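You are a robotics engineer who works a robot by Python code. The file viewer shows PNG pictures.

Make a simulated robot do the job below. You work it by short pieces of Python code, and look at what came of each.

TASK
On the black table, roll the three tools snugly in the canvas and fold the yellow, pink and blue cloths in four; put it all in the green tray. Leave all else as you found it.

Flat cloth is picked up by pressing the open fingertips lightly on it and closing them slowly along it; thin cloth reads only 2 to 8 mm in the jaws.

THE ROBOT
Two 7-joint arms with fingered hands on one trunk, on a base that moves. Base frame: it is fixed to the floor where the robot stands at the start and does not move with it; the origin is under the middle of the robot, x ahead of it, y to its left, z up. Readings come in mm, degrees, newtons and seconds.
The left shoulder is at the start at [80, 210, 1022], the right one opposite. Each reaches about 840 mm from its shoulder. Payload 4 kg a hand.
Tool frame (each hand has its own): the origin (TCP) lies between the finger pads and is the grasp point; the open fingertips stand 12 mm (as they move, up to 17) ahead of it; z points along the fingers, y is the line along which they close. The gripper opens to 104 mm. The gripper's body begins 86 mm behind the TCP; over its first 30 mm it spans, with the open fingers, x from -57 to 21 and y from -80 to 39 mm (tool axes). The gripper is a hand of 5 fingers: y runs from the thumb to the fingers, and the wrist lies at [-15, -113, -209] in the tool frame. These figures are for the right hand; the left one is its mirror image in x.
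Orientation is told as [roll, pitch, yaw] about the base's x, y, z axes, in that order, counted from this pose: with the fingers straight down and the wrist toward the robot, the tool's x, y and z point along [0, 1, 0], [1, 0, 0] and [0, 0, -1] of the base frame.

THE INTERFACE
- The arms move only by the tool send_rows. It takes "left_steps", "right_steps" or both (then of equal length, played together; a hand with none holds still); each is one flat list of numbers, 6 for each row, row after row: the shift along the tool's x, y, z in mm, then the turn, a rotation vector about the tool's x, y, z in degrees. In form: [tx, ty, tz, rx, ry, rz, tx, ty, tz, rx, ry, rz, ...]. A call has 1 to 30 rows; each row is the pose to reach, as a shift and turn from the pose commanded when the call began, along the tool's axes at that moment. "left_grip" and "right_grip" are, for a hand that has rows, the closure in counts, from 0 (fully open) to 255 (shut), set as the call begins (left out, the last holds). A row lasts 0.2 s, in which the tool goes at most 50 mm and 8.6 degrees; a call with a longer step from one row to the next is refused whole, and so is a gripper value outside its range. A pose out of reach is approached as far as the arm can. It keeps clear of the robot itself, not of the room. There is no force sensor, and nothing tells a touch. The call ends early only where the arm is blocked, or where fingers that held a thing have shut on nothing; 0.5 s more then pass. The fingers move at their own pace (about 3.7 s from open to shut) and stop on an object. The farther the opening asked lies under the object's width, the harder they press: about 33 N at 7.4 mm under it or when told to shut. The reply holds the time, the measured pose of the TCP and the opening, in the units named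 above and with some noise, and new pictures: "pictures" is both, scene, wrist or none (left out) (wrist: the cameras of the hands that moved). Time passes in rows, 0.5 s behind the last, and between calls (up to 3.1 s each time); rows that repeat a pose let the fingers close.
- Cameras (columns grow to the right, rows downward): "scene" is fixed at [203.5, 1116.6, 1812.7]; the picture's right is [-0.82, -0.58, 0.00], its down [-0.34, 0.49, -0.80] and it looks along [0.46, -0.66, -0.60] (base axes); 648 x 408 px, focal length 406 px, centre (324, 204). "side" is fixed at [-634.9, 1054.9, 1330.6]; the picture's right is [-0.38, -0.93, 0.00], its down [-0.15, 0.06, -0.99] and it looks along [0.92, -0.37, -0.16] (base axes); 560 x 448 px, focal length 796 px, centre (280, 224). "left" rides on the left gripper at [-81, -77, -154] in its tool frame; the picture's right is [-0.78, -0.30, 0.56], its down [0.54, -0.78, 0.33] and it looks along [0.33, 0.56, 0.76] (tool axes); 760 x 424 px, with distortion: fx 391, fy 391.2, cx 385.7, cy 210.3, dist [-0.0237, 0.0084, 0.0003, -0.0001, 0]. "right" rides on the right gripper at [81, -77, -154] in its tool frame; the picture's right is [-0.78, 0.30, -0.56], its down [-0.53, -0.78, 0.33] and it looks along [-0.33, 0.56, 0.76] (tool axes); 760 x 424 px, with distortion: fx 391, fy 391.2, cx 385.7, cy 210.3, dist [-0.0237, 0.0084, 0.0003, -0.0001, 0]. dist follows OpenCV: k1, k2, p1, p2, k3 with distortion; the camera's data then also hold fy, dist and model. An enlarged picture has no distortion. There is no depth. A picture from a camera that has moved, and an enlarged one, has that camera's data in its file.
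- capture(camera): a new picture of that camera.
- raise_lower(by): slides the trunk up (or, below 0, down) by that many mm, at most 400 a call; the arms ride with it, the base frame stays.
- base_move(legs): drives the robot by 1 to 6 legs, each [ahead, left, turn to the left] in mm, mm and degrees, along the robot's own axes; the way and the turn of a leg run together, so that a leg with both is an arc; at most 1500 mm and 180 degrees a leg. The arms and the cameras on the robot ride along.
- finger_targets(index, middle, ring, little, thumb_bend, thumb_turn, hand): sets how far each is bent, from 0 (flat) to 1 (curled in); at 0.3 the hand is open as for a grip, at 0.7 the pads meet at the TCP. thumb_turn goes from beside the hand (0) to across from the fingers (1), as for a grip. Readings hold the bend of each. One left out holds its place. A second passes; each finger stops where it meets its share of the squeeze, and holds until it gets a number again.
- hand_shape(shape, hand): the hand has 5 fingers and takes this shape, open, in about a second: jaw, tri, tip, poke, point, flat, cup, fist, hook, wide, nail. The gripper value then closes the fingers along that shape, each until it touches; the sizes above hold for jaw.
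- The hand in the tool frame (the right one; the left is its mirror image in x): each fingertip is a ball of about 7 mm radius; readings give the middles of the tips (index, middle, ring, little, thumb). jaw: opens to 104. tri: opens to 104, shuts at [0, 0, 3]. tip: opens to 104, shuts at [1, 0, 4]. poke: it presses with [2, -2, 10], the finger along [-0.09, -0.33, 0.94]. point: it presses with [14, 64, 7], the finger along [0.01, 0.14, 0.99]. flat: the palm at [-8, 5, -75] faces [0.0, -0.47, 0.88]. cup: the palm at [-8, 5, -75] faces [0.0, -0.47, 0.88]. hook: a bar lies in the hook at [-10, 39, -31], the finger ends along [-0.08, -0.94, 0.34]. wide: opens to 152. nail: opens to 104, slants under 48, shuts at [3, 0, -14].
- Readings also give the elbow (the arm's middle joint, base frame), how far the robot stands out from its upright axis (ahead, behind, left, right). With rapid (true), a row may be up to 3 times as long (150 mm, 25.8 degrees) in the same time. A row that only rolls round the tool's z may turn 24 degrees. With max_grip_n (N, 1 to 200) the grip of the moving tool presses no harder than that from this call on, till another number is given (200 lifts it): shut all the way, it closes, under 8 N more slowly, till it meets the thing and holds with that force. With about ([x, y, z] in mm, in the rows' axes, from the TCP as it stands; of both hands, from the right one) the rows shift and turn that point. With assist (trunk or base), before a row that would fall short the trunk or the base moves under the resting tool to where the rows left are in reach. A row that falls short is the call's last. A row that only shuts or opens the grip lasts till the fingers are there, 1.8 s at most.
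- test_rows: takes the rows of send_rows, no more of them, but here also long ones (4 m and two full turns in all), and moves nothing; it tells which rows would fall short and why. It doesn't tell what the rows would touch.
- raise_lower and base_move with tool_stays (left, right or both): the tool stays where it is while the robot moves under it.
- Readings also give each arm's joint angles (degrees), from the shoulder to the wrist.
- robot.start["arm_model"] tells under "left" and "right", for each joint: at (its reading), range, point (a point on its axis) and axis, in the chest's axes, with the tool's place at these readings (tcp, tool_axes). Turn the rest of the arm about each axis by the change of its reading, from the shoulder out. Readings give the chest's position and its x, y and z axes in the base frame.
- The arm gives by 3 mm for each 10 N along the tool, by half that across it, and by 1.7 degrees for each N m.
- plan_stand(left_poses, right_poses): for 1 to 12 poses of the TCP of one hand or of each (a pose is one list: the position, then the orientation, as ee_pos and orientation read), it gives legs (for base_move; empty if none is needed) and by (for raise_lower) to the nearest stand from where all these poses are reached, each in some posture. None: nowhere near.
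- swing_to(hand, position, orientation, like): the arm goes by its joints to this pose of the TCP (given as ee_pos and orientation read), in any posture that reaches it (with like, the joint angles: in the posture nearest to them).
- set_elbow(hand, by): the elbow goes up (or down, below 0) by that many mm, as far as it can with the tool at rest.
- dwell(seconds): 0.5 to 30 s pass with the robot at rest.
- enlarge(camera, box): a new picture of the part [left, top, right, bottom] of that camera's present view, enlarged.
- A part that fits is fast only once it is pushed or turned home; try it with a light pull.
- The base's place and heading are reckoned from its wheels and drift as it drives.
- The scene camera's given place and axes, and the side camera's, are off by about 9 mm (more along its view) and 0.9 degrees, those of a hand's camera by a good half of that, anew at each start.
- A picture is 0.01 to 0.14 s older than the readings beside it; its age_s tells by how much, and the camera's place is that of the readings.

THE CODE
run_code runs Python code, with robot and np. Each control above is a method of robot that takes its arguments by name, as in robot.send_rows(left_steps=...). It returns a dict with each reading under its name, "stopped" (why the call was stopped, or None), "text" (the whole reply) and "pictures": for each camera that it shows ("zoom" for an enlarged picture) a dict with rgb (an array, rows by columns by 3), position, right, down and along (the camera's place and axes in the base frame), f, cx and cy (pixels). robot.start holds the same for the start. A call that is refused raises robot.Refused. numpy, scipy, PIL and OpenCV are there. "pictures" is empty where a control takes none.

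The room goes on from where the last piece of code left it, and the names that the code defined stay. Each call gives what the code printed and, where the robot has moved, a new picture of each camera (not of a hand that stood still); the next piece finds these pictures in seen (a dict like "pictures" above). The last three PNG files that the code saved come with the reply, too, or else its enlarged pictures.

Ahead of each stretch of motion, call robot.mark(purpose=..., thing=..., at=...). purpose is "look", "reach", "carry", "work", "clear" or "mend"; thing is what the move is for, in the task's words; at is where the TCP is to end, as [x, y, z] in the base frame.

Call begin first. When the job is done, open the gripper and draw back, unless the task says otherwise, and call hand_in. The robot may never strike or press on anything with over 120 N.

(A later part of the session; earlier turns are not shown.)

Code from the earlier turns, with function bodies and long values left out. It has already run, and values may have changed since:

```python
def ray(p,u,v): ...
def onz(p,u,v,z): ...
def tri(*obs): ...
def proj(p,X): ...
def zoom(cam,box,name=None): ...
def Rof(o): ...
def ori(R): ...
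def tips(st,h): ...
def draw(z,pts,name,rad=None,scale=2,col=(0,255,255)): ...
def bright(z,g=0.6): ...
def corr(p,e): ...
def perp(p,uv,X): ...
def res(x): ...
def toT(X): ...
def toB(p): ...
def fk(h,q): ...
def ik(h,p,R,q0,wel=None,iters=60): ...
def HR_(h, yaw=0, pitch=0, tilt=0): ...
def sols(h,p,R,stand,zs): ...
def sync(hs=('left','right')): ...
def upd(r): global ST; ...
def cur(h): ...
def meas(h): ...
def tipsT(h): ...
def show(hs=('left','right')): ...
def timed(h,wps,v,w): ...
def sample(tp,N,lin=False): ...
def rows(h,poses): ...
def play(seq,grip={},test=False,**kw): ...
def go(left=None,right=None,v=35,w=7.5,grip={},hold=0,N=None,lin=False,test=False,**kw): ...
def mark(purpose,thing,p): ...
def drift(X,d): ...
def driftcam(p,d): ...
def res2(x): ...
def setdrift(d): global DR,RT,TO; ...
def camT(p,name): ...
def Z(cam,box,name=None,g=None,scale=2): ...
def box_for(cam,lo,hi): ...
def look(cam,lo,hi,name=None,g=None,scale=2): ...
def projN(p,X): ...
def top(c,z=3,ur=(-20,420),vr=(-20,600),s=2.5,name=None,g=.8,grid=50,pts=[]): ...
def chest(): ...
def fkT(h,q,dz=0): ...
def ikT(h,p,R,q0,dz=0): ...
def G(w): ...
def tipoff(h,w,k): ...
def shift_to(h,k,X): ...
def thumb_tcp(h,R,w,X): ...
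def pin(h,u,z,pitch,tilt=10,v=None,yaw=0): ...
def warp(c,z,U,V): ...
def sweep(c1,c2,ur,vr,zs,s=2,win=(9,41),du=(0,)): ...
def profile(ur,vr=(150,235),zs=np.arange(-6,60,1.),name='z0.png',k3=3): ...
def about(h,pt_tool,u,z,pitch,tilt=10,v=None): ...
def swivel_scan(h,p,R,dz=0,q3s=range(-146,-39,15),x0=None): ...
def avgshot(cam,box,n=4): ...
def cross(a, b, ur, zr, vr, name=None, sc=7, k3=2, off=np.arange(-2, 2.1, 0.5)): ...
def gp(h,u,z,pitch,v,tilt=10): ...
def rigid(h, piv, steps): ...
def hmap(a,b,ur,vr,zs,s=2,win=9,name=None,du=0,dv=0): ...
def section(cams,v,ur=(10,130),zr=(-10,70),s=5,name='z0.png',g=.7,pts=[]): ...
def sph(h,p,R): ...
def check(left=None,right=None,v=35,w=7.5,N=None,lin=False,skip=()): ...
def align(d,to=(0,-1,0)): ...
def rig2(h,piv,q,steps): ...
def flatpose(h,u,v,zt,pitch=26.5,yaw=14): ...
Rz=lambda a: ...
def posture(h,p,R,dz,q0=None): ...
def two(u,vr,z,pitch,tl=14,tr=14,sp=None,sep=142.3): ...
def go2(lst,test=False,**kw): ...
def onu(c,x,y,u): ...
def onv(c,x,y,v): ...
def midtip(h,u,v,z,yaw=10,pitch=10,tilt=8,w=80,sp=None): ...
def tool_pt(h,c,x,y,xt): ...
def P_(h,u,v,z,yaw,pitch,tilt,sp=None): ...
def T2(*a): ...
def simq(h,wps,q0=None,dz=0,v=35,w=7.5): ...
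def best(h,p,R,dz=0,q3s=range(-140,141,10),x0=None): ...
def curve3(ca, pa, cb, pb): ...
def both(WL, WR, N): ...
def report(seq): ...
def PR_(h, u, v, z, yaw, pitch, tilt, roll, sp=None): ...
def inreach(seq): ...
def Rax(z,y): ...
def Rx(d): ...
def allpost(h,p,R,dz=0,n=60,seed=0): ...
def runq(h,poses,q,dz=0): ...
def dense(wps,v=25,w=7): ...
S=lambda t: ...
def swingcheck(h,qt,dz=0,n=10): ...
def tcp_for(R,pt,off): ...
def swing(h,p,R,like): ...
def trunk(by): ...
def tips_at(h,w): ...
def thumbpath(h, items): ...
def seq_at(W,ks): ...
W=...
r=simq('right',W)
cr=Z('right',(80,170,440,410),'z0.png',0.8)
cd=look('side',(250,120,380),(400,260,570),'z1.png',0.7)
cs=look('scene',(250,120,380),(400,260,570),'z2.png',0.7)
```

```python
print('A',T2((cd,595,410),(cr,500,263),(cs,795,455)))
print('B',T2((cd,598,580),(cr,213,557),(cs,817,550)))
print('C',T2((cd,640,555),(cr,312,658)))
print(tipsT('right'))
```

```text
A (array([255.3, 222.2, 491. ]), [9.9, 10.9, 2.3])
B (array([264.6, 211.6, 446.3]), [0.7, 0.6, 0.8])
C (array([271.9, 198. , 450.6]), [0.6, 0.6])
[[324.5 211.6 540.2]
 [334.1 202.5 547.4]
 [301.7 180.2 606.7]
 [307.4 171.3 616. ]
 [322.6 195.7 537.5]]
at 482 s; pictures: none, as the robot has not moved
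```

```python
W=[P_('right',332,214,524,46,25,-22),P_('right',331,197,500,42,26,-20),P_('right',325,160,472,40,28,-16),P_('right',314,115,446,38,31,-12)]
simq('right',W)
mark('mend','yellow cloth',(314,115,446))
go(right=W,v=20,w=5)
show(['right'])
cr=Z('right',(0,60,560,424),'z0.png',0.8)
cd=look('side',(200,40,350),(400,260,480),'z1.png',0.7)
cs=look('scene',(200,40,350),(400,260,480),'z2.png',0.7)
```

```text
1 [332. 214. 522.] [ -7.  59. -15.  78.  16. -69. -20.] margin 45 err 0.0 elbow [-17.  21. 431.]
3 [327. 168. 477.] [ -3.  49. -13.  84.  19. -66. -21.] margin 49 err 0.0 elbow [-48.  -0. 391.]
5 [314. 115. 446.] [  4.  41.  -9.  89.  28. -63. -28.] margin 52 err 0.0 elbow [-83. -22. 361.]
right t 484.5 pos [314.  114.1 446.8] err [ 0.  -0.9  0.8] rot err [-0.1  0.2  0.1] open 0.0 elbow [-83. -23. 362.] q [  5.  41.  -9.  89.  29. -63. -28.]
at 485 s; pictures: scene, right, side, z0.png, z1.png, z2.png
```

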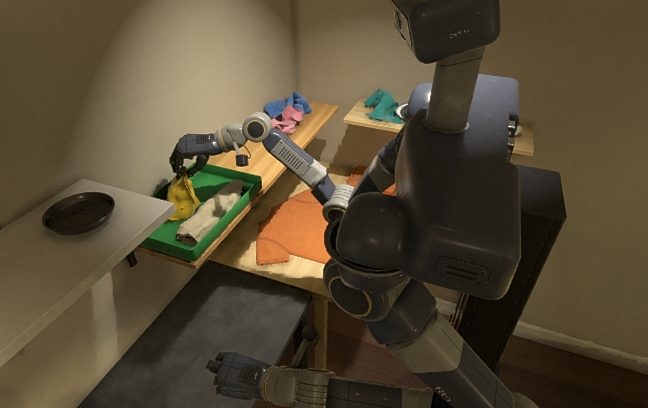

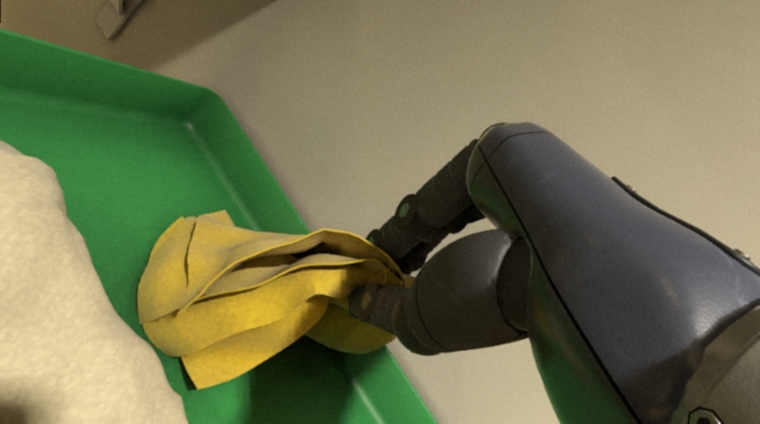

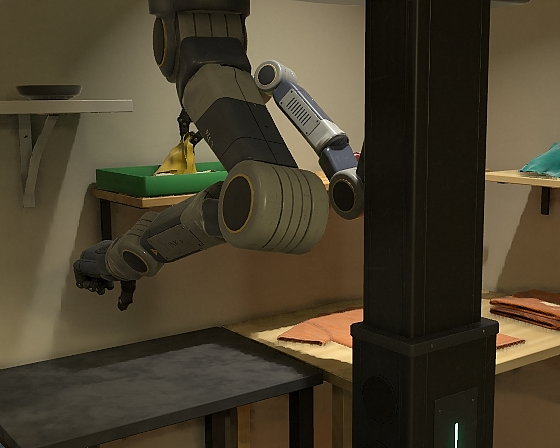

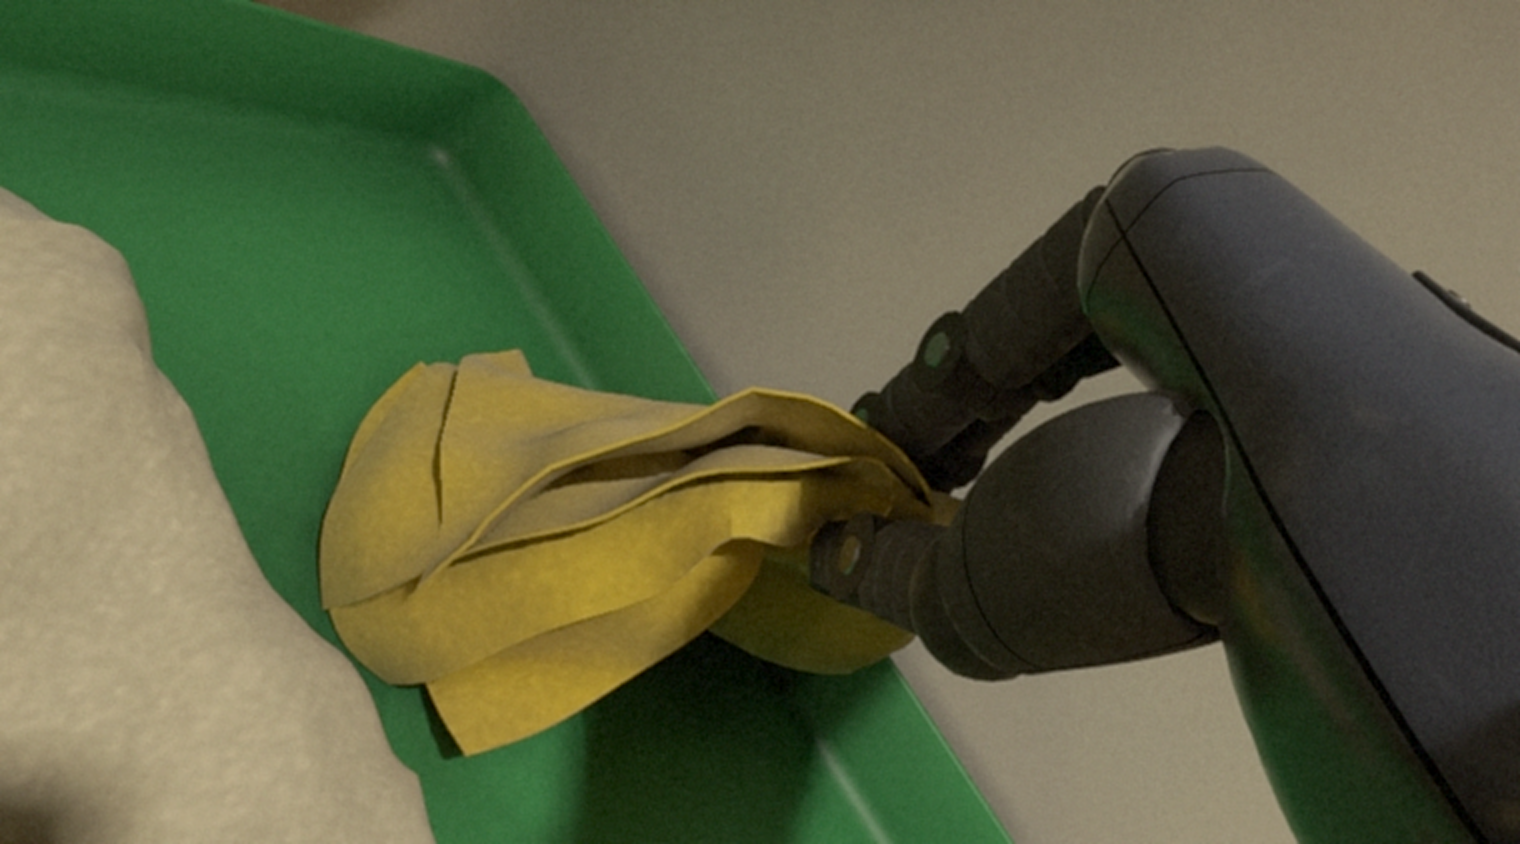

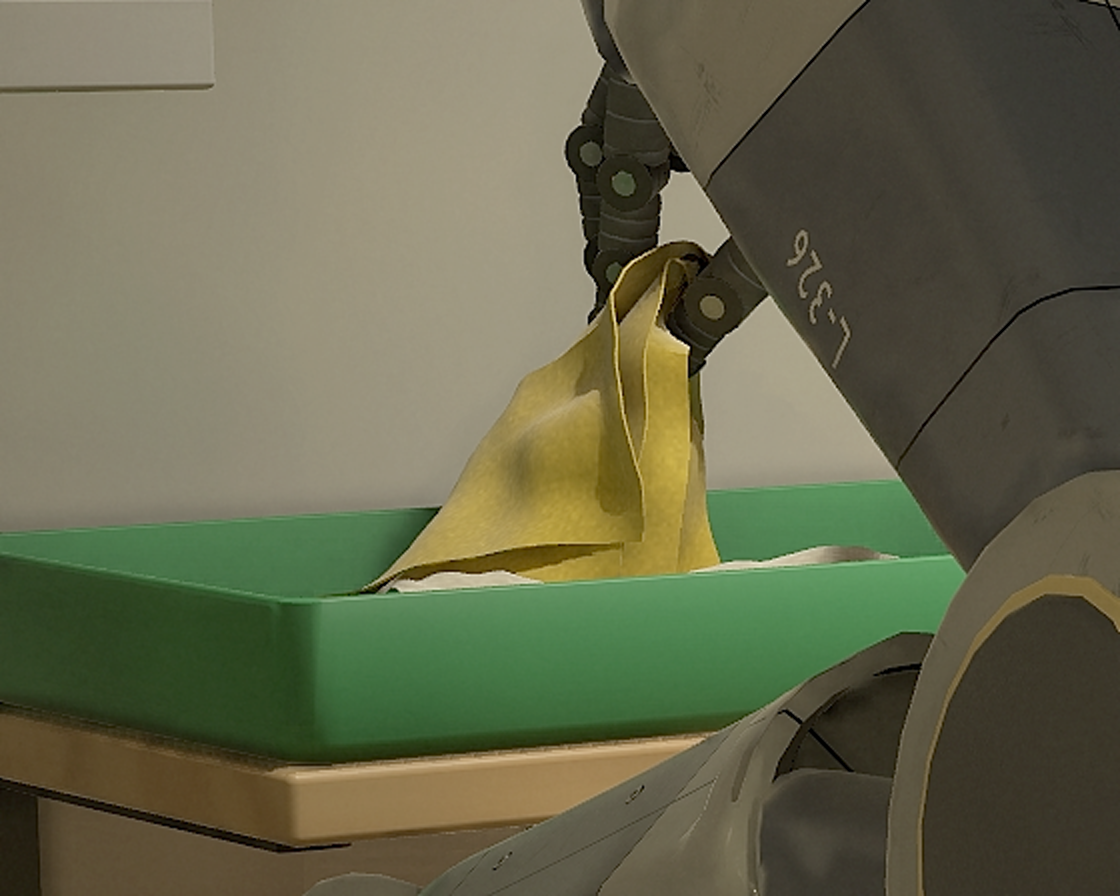

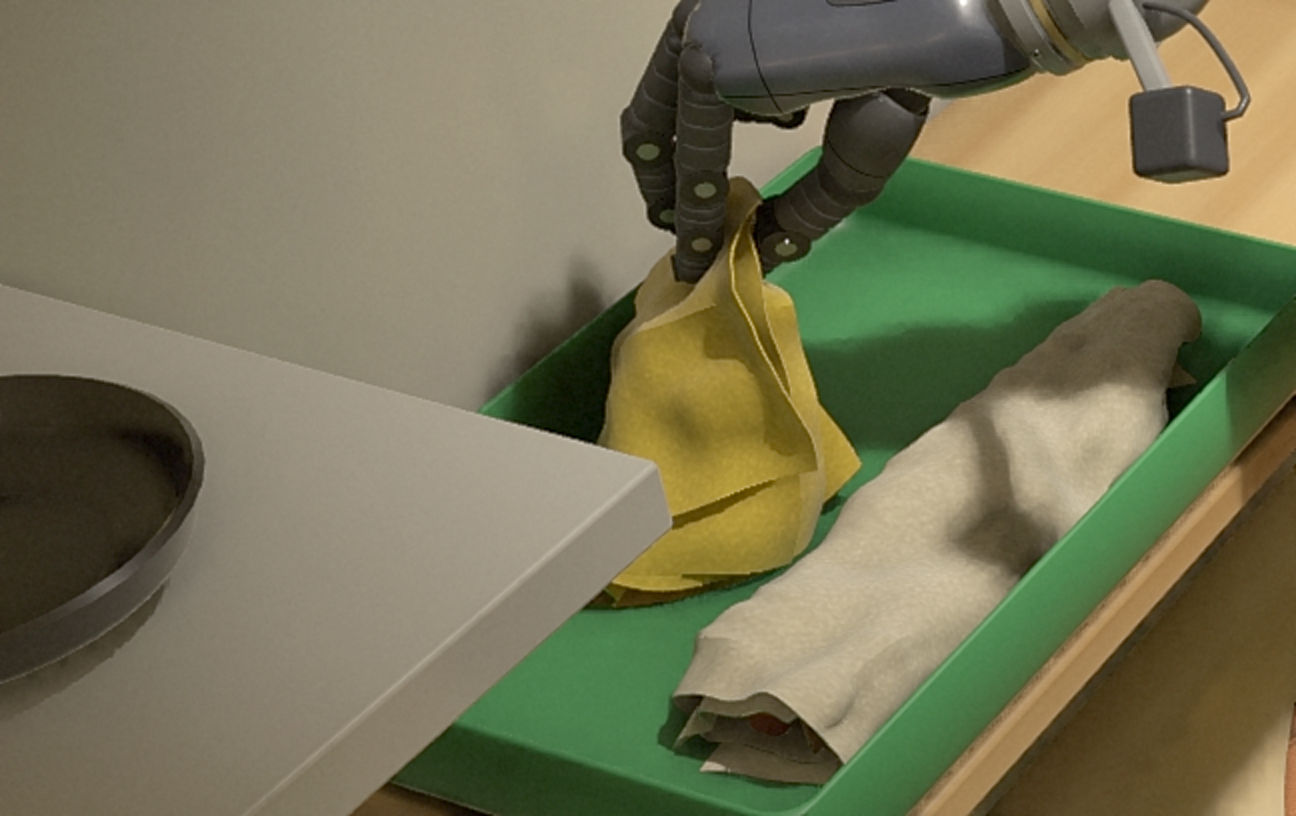

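```python
print('L4',T2((cr,465,755),(cs,860,463)))
print('L2',T2((cr,325,608),(cs,795,572)))
W=[P_('right',315,88,431,38,34,-9),P_('right',312,62,417,37,36,-6),P_('right',304,42,408,36,38,-3)]
go(right=W,v=18,w=5)
show(['right'])
cr=Z('right',(0,60,560,424),'z0.png',0.8)
cs=look('scene',(200,-20,350),(400,260,420),'z1.png',0.7)
top(cs,362,(140,410),(-60,320),3,'z2.png',grid=20)
```

```text
L4 (array([266.2, 119.5, 370. ]), [0.7, 0.7])
L2 (array([269.1, 159.4, 352. ]), [2.2, 2.2])
right t 486.9 pos [304.   41.9 408.1] err [-0.  -0.1  0.1] rot err [-0.1 -0.1 -0.1] open 0.0 elbow [-121.  -43.  340.] q [ 15.  33.  -3.  86.  52. -61. -46.]
at 487 s; pictures: scene, right, side, z0.png, z1.png, z2.png
```

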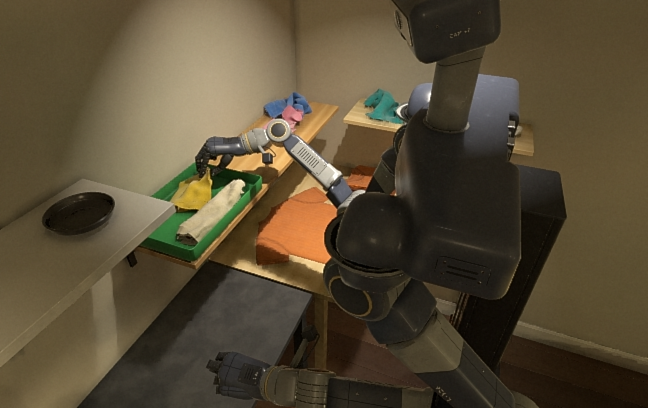

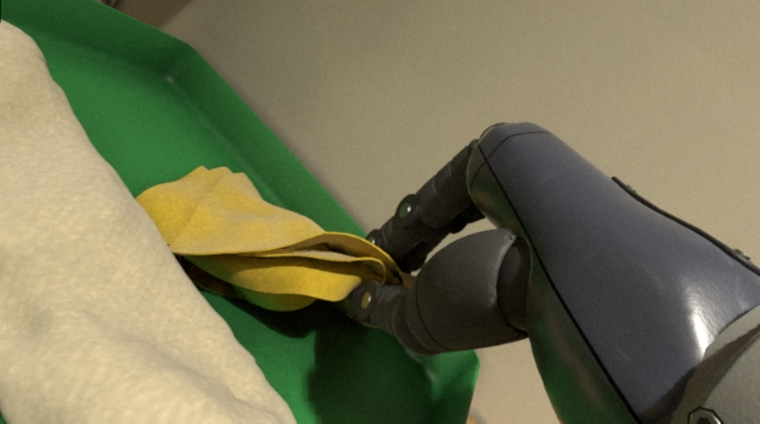

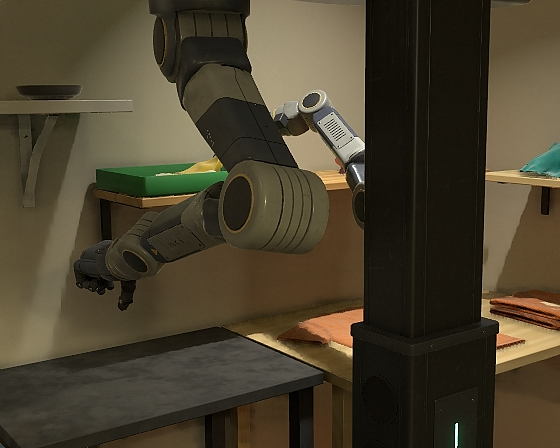

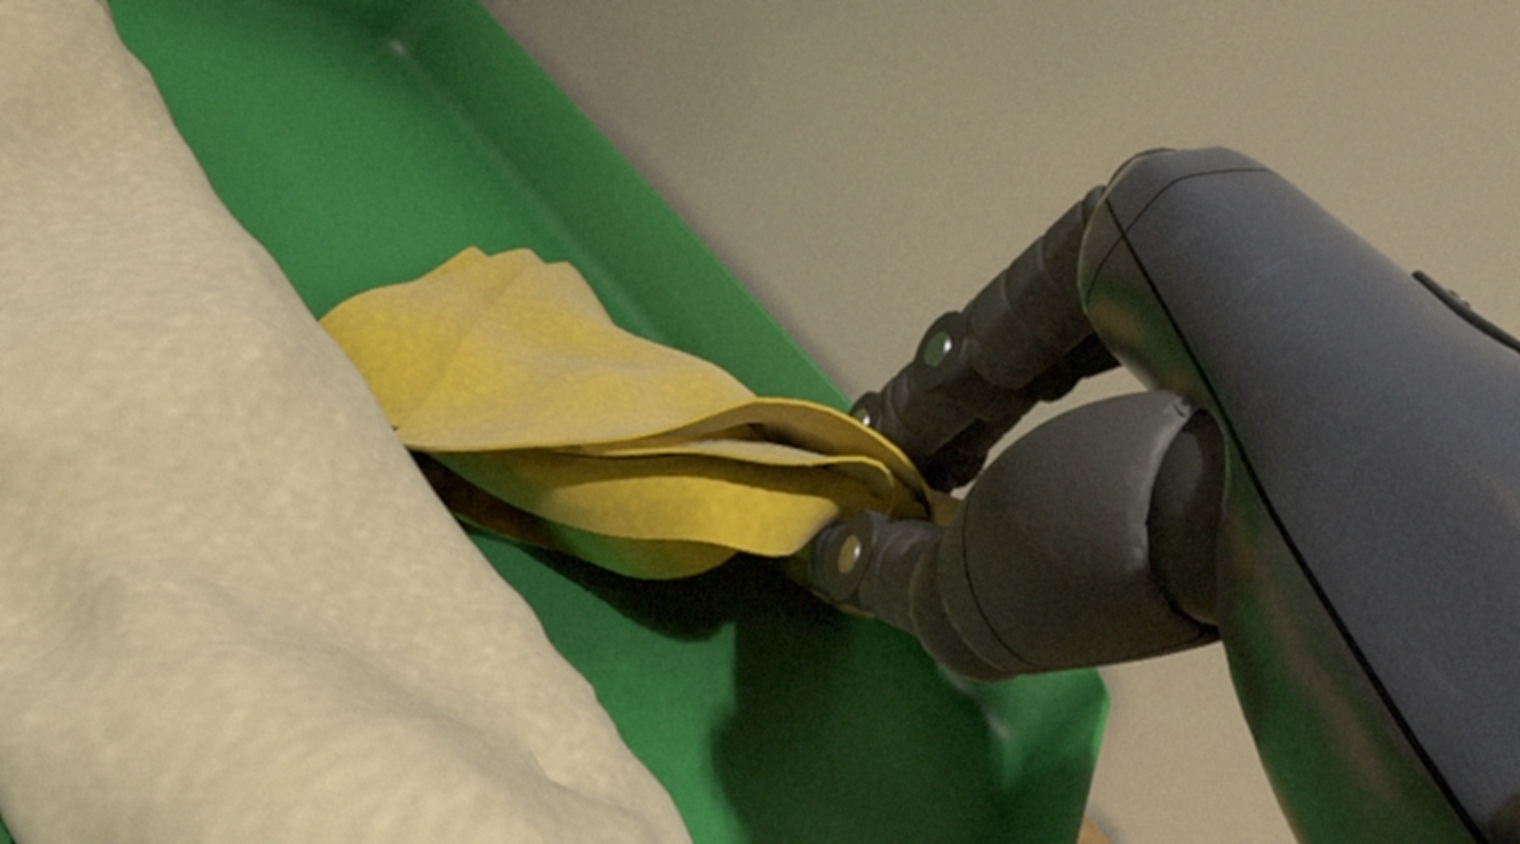

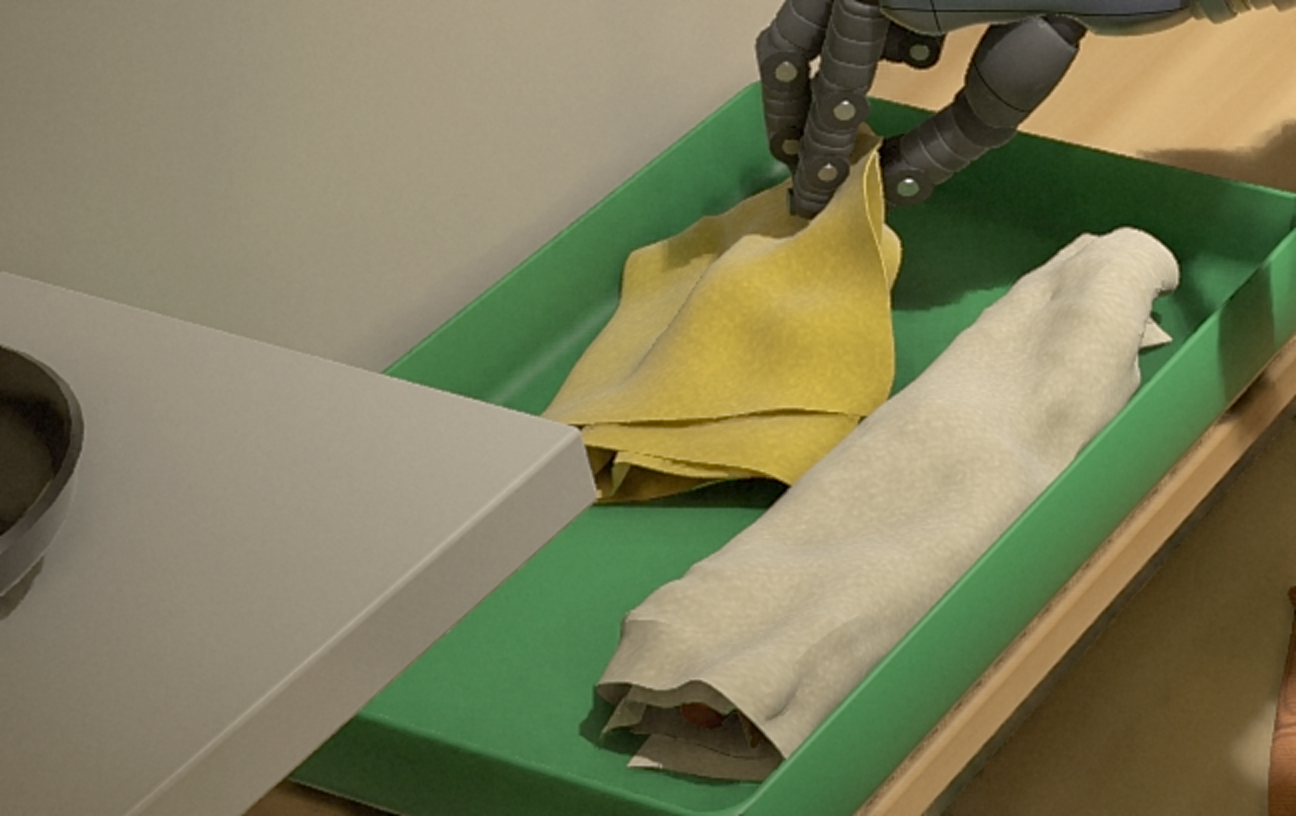

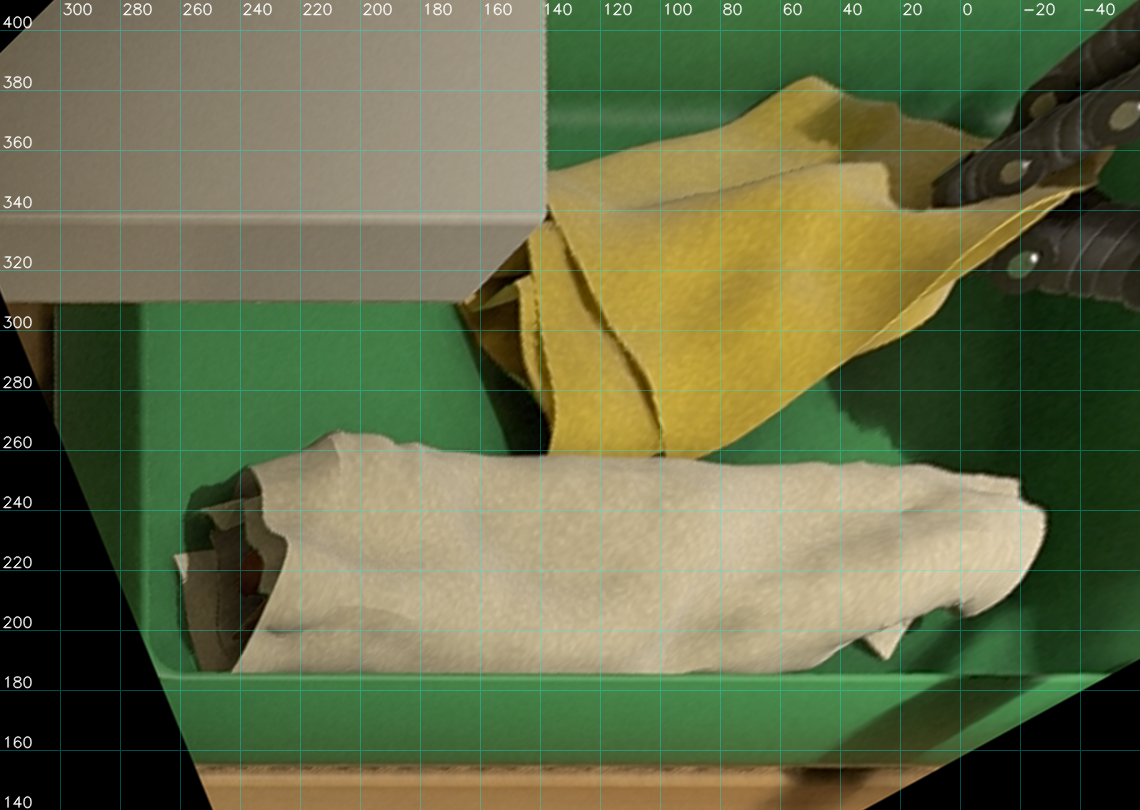

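```python
W=[P_('right',303,62,440,42,34,-9),P_('right',300,95,474,49,29,-17),P_('right',293,140,502,55,26,-23)]
go(right=W,v=22,w=5)
show(['right'])
cr=Z('right',(0,60,560,424),'z0.png',0.8)
cs=look('scene',(200,20,350),(400,260,520),'z1.png',0.7)
cd=look('side',(200,20,350),(400,260,520),'z2.png',0.7)
```

```text
right t 488.9 pos [293.1 140.3 502.6] err [0.1 0.3 0.6] rot err [-0.1  0.1  0.1] open 0.0 elbow [-48. -32. 394.] q [  6.  50. -14.  91.  34. -74. -36.]
at 490 s; pictures: scene, right, side, z0.png, z1.png, z2.png
```

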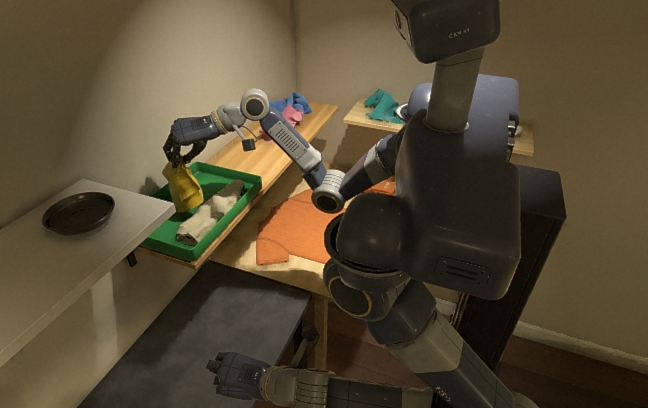

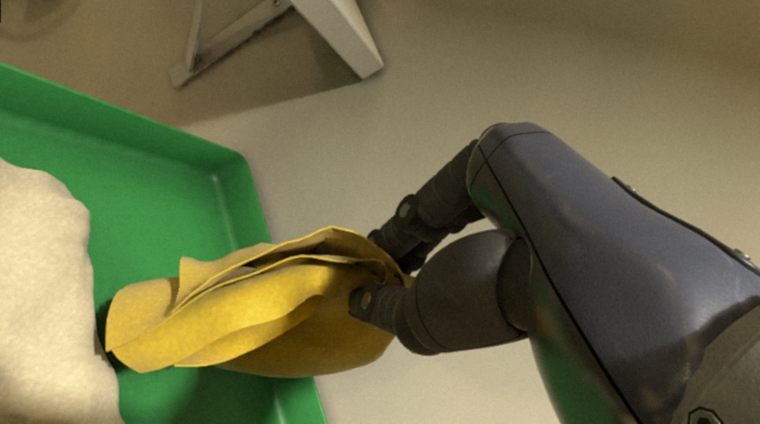

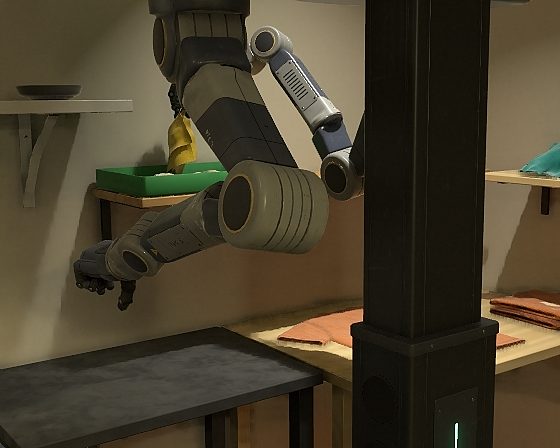

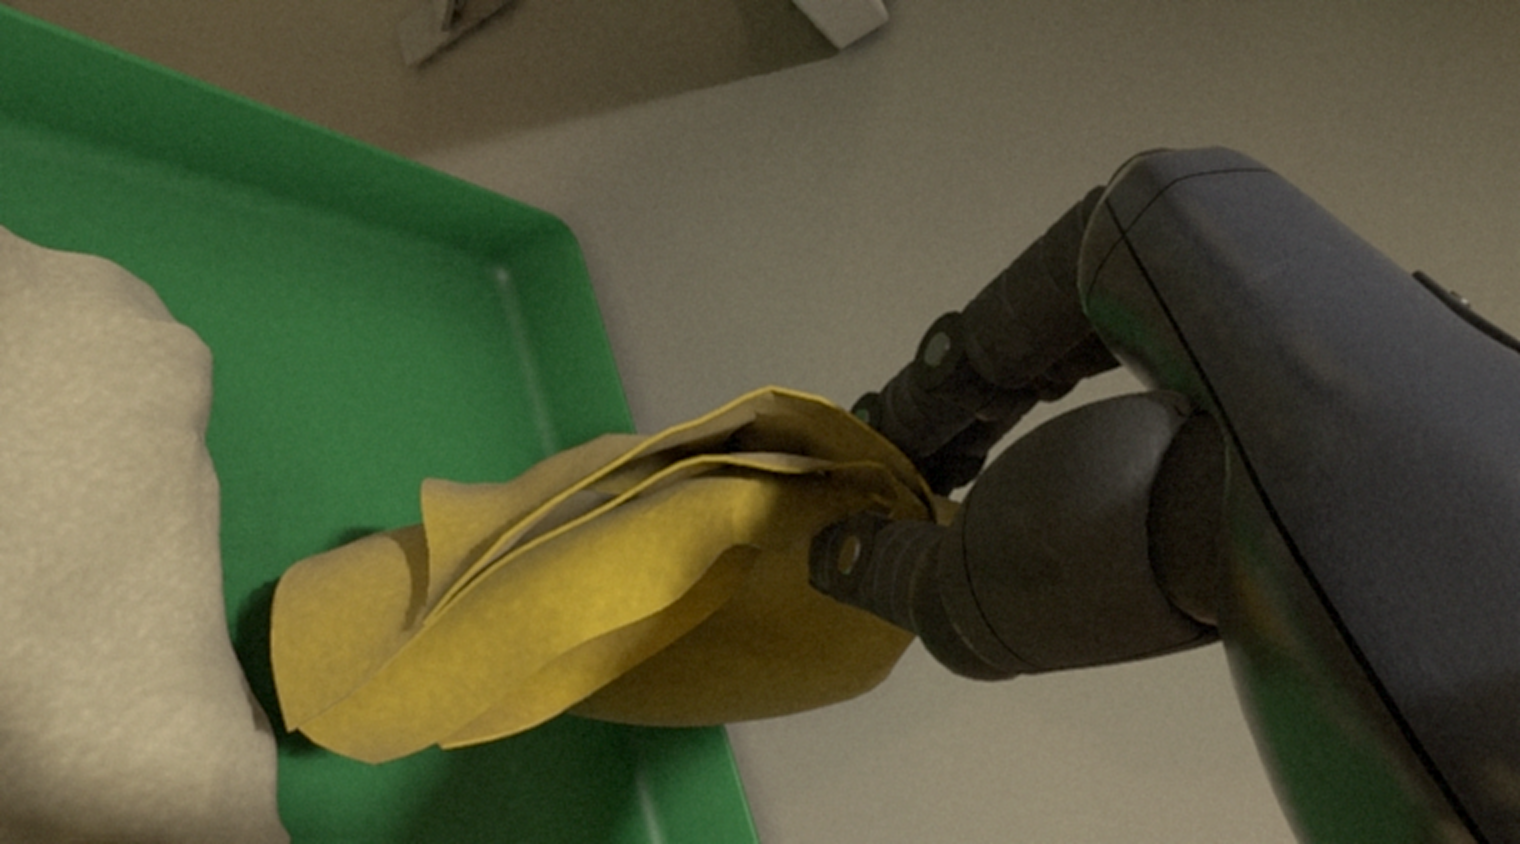

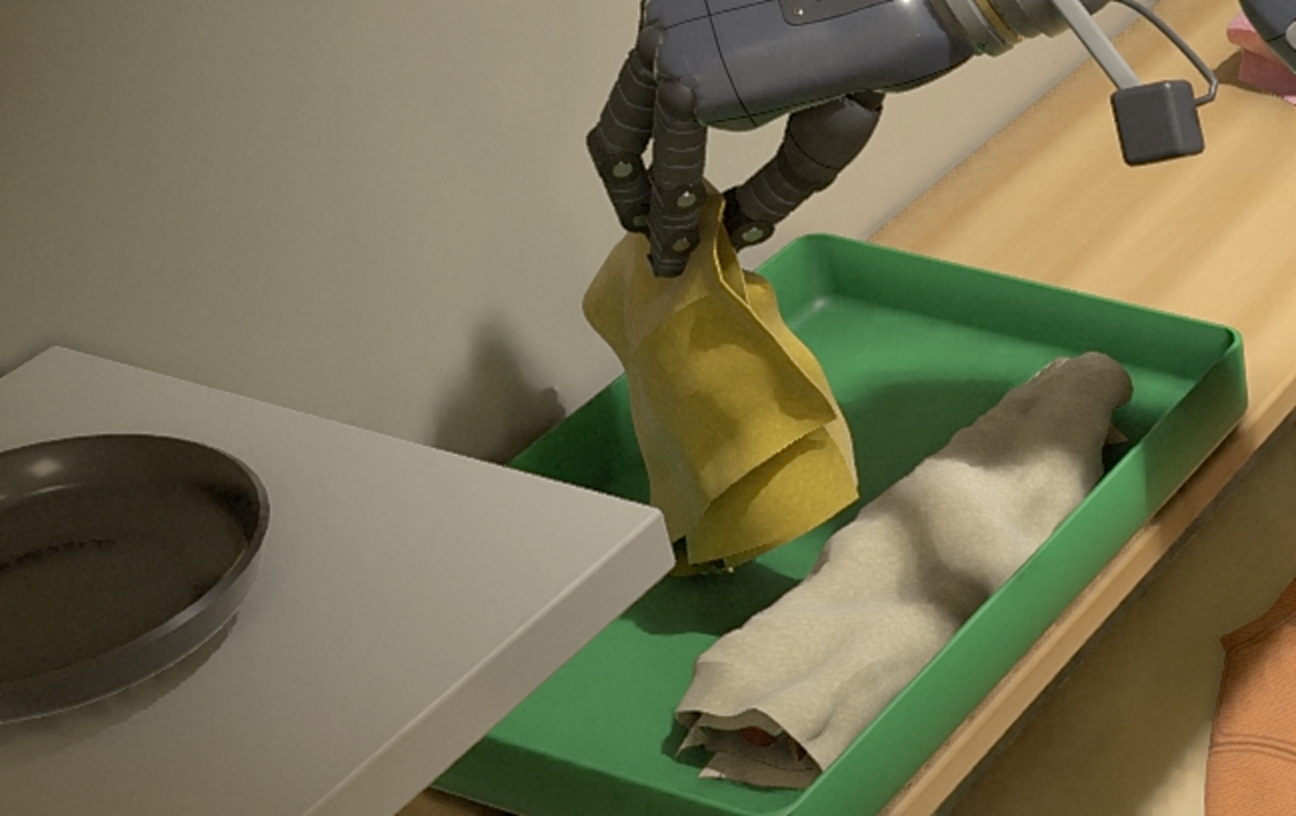

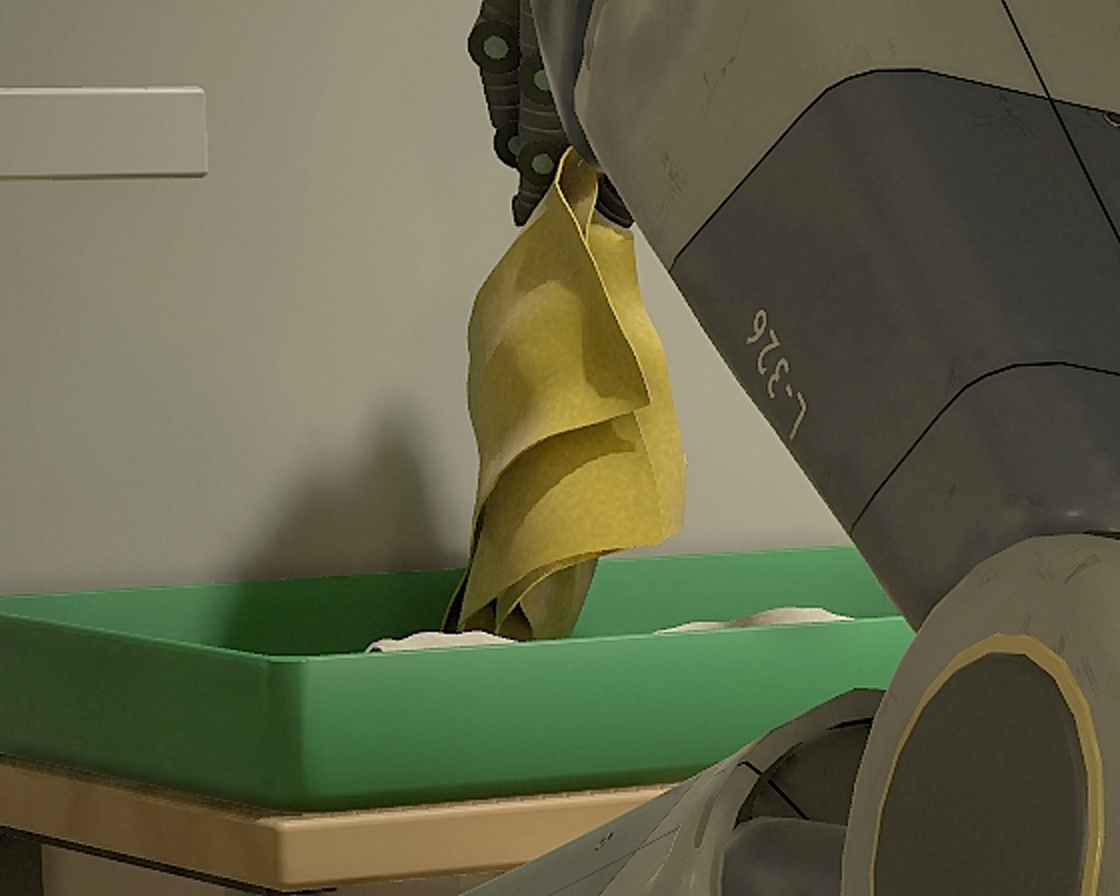

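```python
print('L1',T2((cs,835,418),(cd,650,403)))
print('L2',T2((cr,288,730),(cs,858,497),(cd,663,543)))
print('L3',T2((cr,372,763),(cd,683,528)))
print('tip',T2((cs,690,565),(cd,465,625)))
for u in (250,260,270,280,290): print('L4?',onu(cr,440/2,748/2,u).round())
```

```text
L1 (array([230.5, 150.4, 443. ]), [0.1, 0.1])
L2 (array([237. , 140.6, 402.1]), [2.9, 3.2, 3.7])
L3 (array([249.6, 128.7, 406.7]), [1.6, 1.6])
tip (array([286.1, 179.9, 380.5]), [1.1, 1.1])
L4? [250. 125. 421.]
L4? [260. 126. 410.]
L4? [270. 126. 399.]
L4? [280. 127. 388.]
L4? [290. 128. 377.]
at 490 s; pictures: none, as the robot has not moved
```

```python
W=[P_('right',268,132,492,54,27,-21),P_('right',262,112,470,52,29,-18),P_('right',265,78,438,46,33,-11),P_('right',269,42,411,39,38,-4),P_('right',270,10,396,32,40,0)]
simq('right',W)
go(right=W,v=19,w=5)
show(['right'])
cr=Z('right',(0,60,560,424),'z0.png',0.8)
cs=look('scene',(170,-20,350),(400,260,420),'z1.png',0.7)
top(cs,372,(140,410),(-60,320),3,'z2.png',grid=20)
```

```text
1 [262. 110. 468.] [ 10.  40. -11.  98.  39. -74. -37.] margin 41 err 0.0 elbow [-90. -41. 358.]
3 [267.  64. 426.] [ 15.  32.  -6.  95.  49. -68. -44.] margin 47 err 0.0 elbow [-126.  -44.  337.]
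5 [270.  10. 396.] [ 19.  26.  -1.  92.  56. -63. -49.] margin 51 err 0.0 elbow [-153.  -44.  324.]
right t 492.3 pos [270.5   9.6 396.5] err [ 0.5 -0.4  0.5] rot err [-0.   0.  -0.3] open 0.0 elbow [-155.  -43.  324.] q [ 19.  26.  -1.  92.  56. -63. -48.]
at 492 s; pictures: scene, right, side, z0.png, z1.png, z2.png
```

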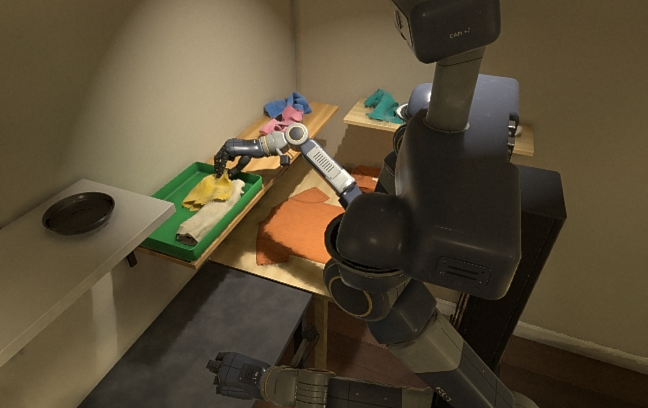

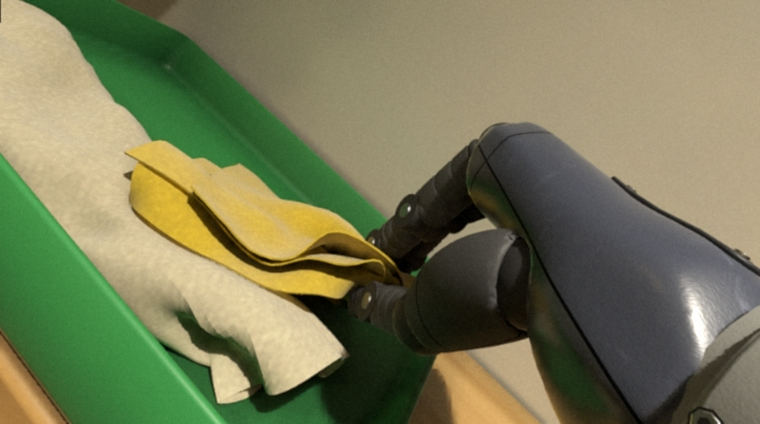

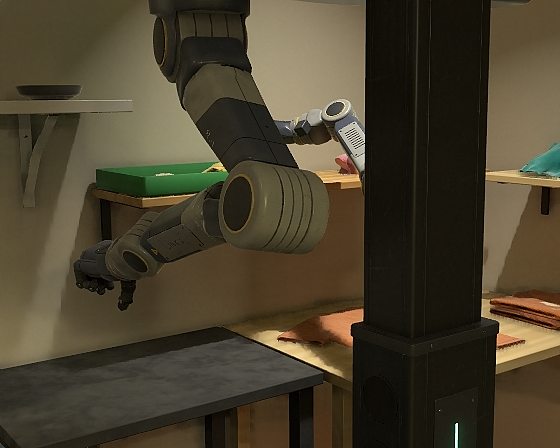

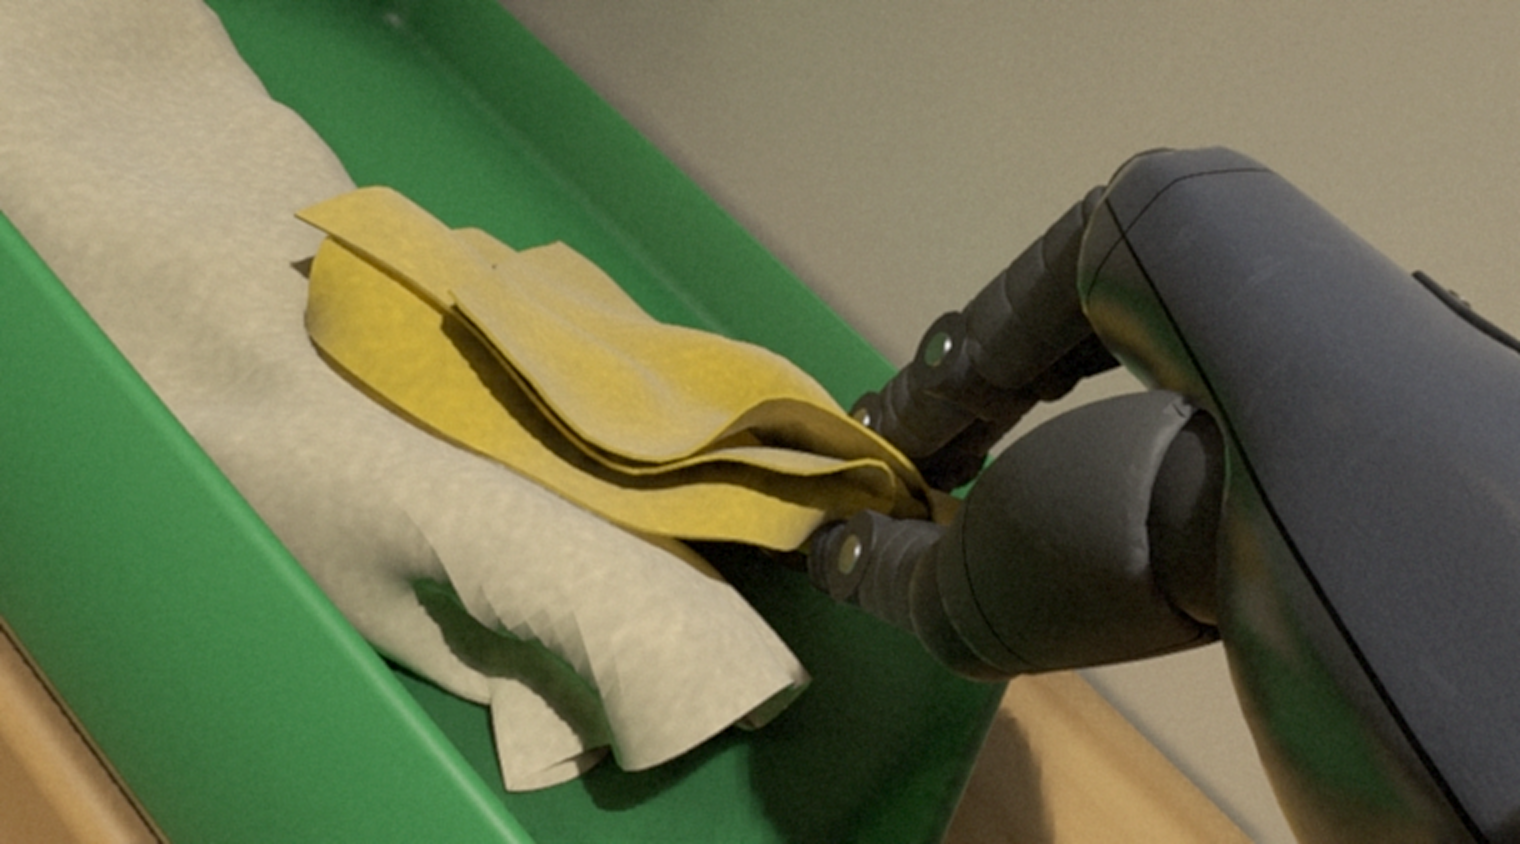

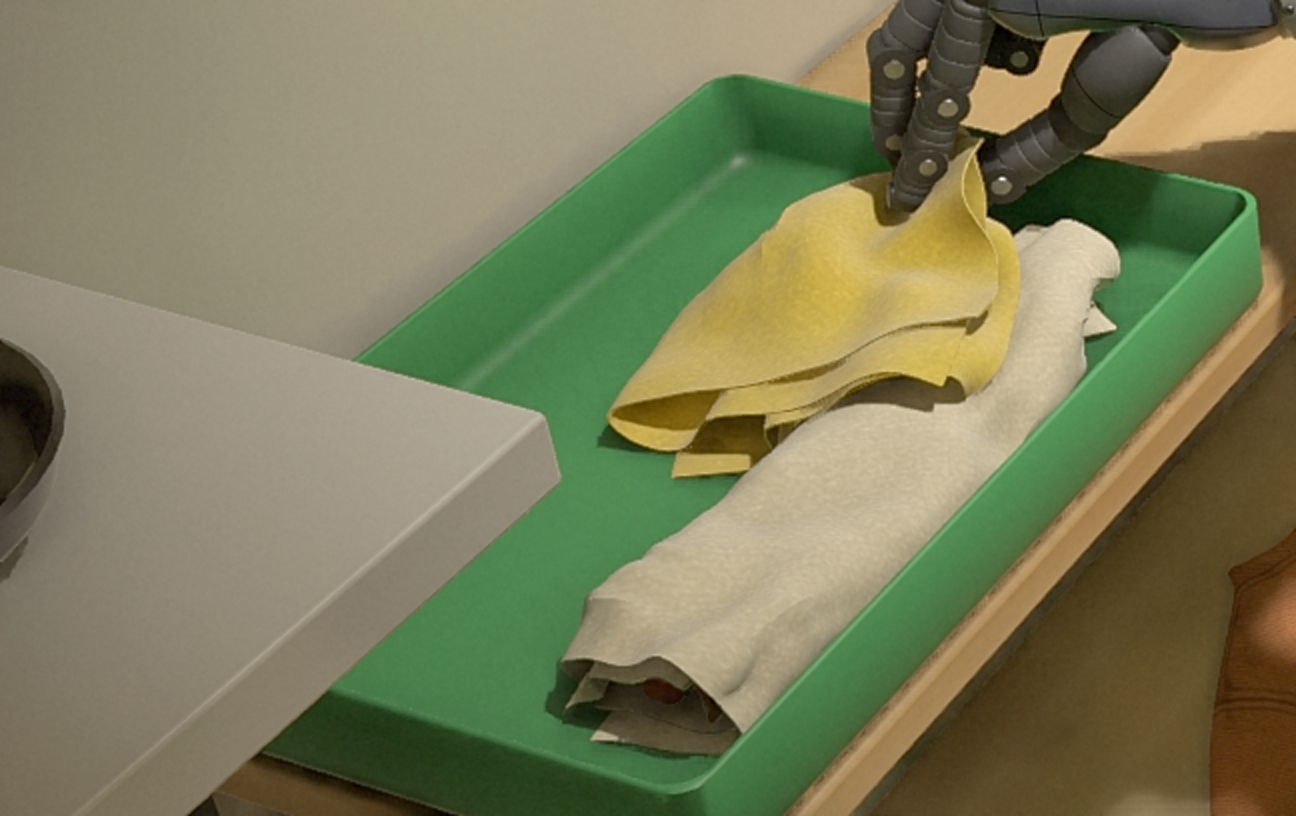

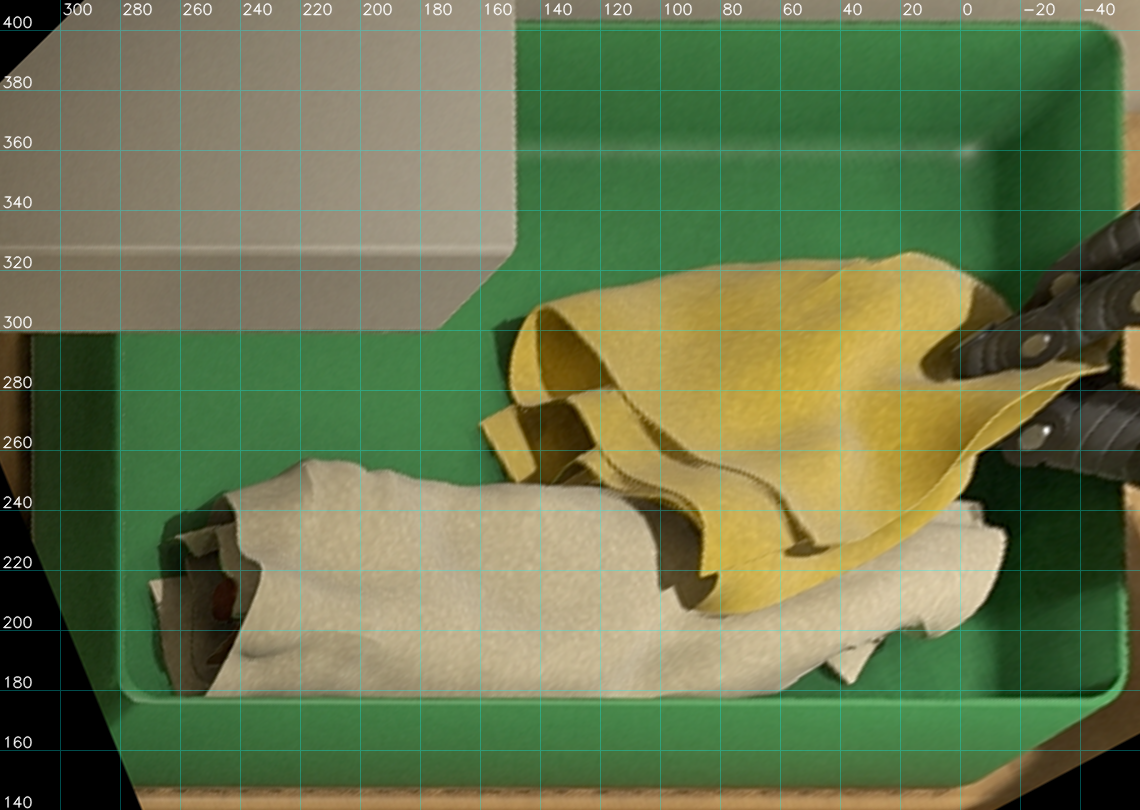

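```python
W=[P_('right',272,45,470,42,32,-10),P_('right',255,85,552,48,26,-15),P_('right',160,115,562,45,26,-5),P_('right',75,160,510,42,22,5),P_('right',70,220,370,40,15,10),P_('right',125,285,220,42,14,8),P_('right',150,310,160,44,16,5),P_('right',125,275,110,44,20,5),P_('right',85,230,65,42,28,5),P_('right',35,185,32,36,36,5),P_('right',-8,150,17,28,40,5)]
simq('right',W)
```

```text
1 [272.  39. 457.] [ 16.  37.  -5.  95.  46. -73. -39.] margin 42 err 0.0 elbow [-103.  -55.  351.]
3 [265.  69. 527.] [ 13.  51.  -9.  96.  41. -84. -30.] margin 31 err 0.0 elbow [-50. -60. 396.]
5 [236.  94. 557.] [ 11.  56. -10.  99.  41. -92. -23.] margin 23 err 0.0 elbow [-31. -56. 417.]
7 [163. 114. 562.] [  10.   53.   -8.  112.   44. -102.  -11.] margin 13 err 0.0 elbow [-37. -49. 407.]
9 [ 98. 141. 539.] [   7.   48.   -9.  123.   44. -108.   -1.] margin 6 err 0.0 elbow [-54. -35. 387.]
11 [ 74. 169. 494.] [   4.   38.  -12.  127.   40. -105.    2.] margin 9 err 0.0 elbow [-93. -22. 354.]
13 [ 71. 196. 430.] [  1.  26. -17. 125.  32. -95.  -2.] margin 19 err 0.0 elbow [-150.  -16.  323.]
15 [ 70. 223. 364.] [ -1.  16. -21. 120.  26. -84.  -5.] margin 27 err 0.0 elbow [-200.  -13.  308.]
17 [ 86. 248. 305.] [ -3.  11. -23. 110.  23. -71.  -8.] margin 36 err 0.0 elbow [-222.  -13.  304.]
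19 [114. 274. 246.] [ -5.  13. -24.  97.  23. -59. -11.] margin 50 err 0.0 elbow [-215.  -11.  305.]
21 [142. 302. 187.] [ -8.  16. -26.  81.  24. -45. -14.] margin 66 err 0.0 elbow [-196.   -6.  309.]
23 [140. 295. 132.] [ -6.  13. -27.  72.  31. -32. -26.] margin 70 err 0.0 elbow [-214.  -11.  305.]
25 [106. 253.  86.] [  0.   1. -23.  71.  59. -25. -64.] margin 66 err 0.0 elbow [-276.  -16.  302.]
27 [ 66. 212.  50.] [  10.   -9.  -21.   67.   99.  -29. -112.] margin 56 err 0.0 elbow [-330.   -4.  309.]
29 [ 18. 171.  25.] [  21.  -18.  -17.   61.  116.  -43. -139.] margin 32 err 0.0 elbow [-368.   26.  322.]
30 [ -8. 150.  17.] [  25.  -22.  -13.   58.  120.  -50. -147.] margin 24 err 0.0 elbow [-382.   42.  330.]
at 492 s; pictures: none, as the robot has not moved
```

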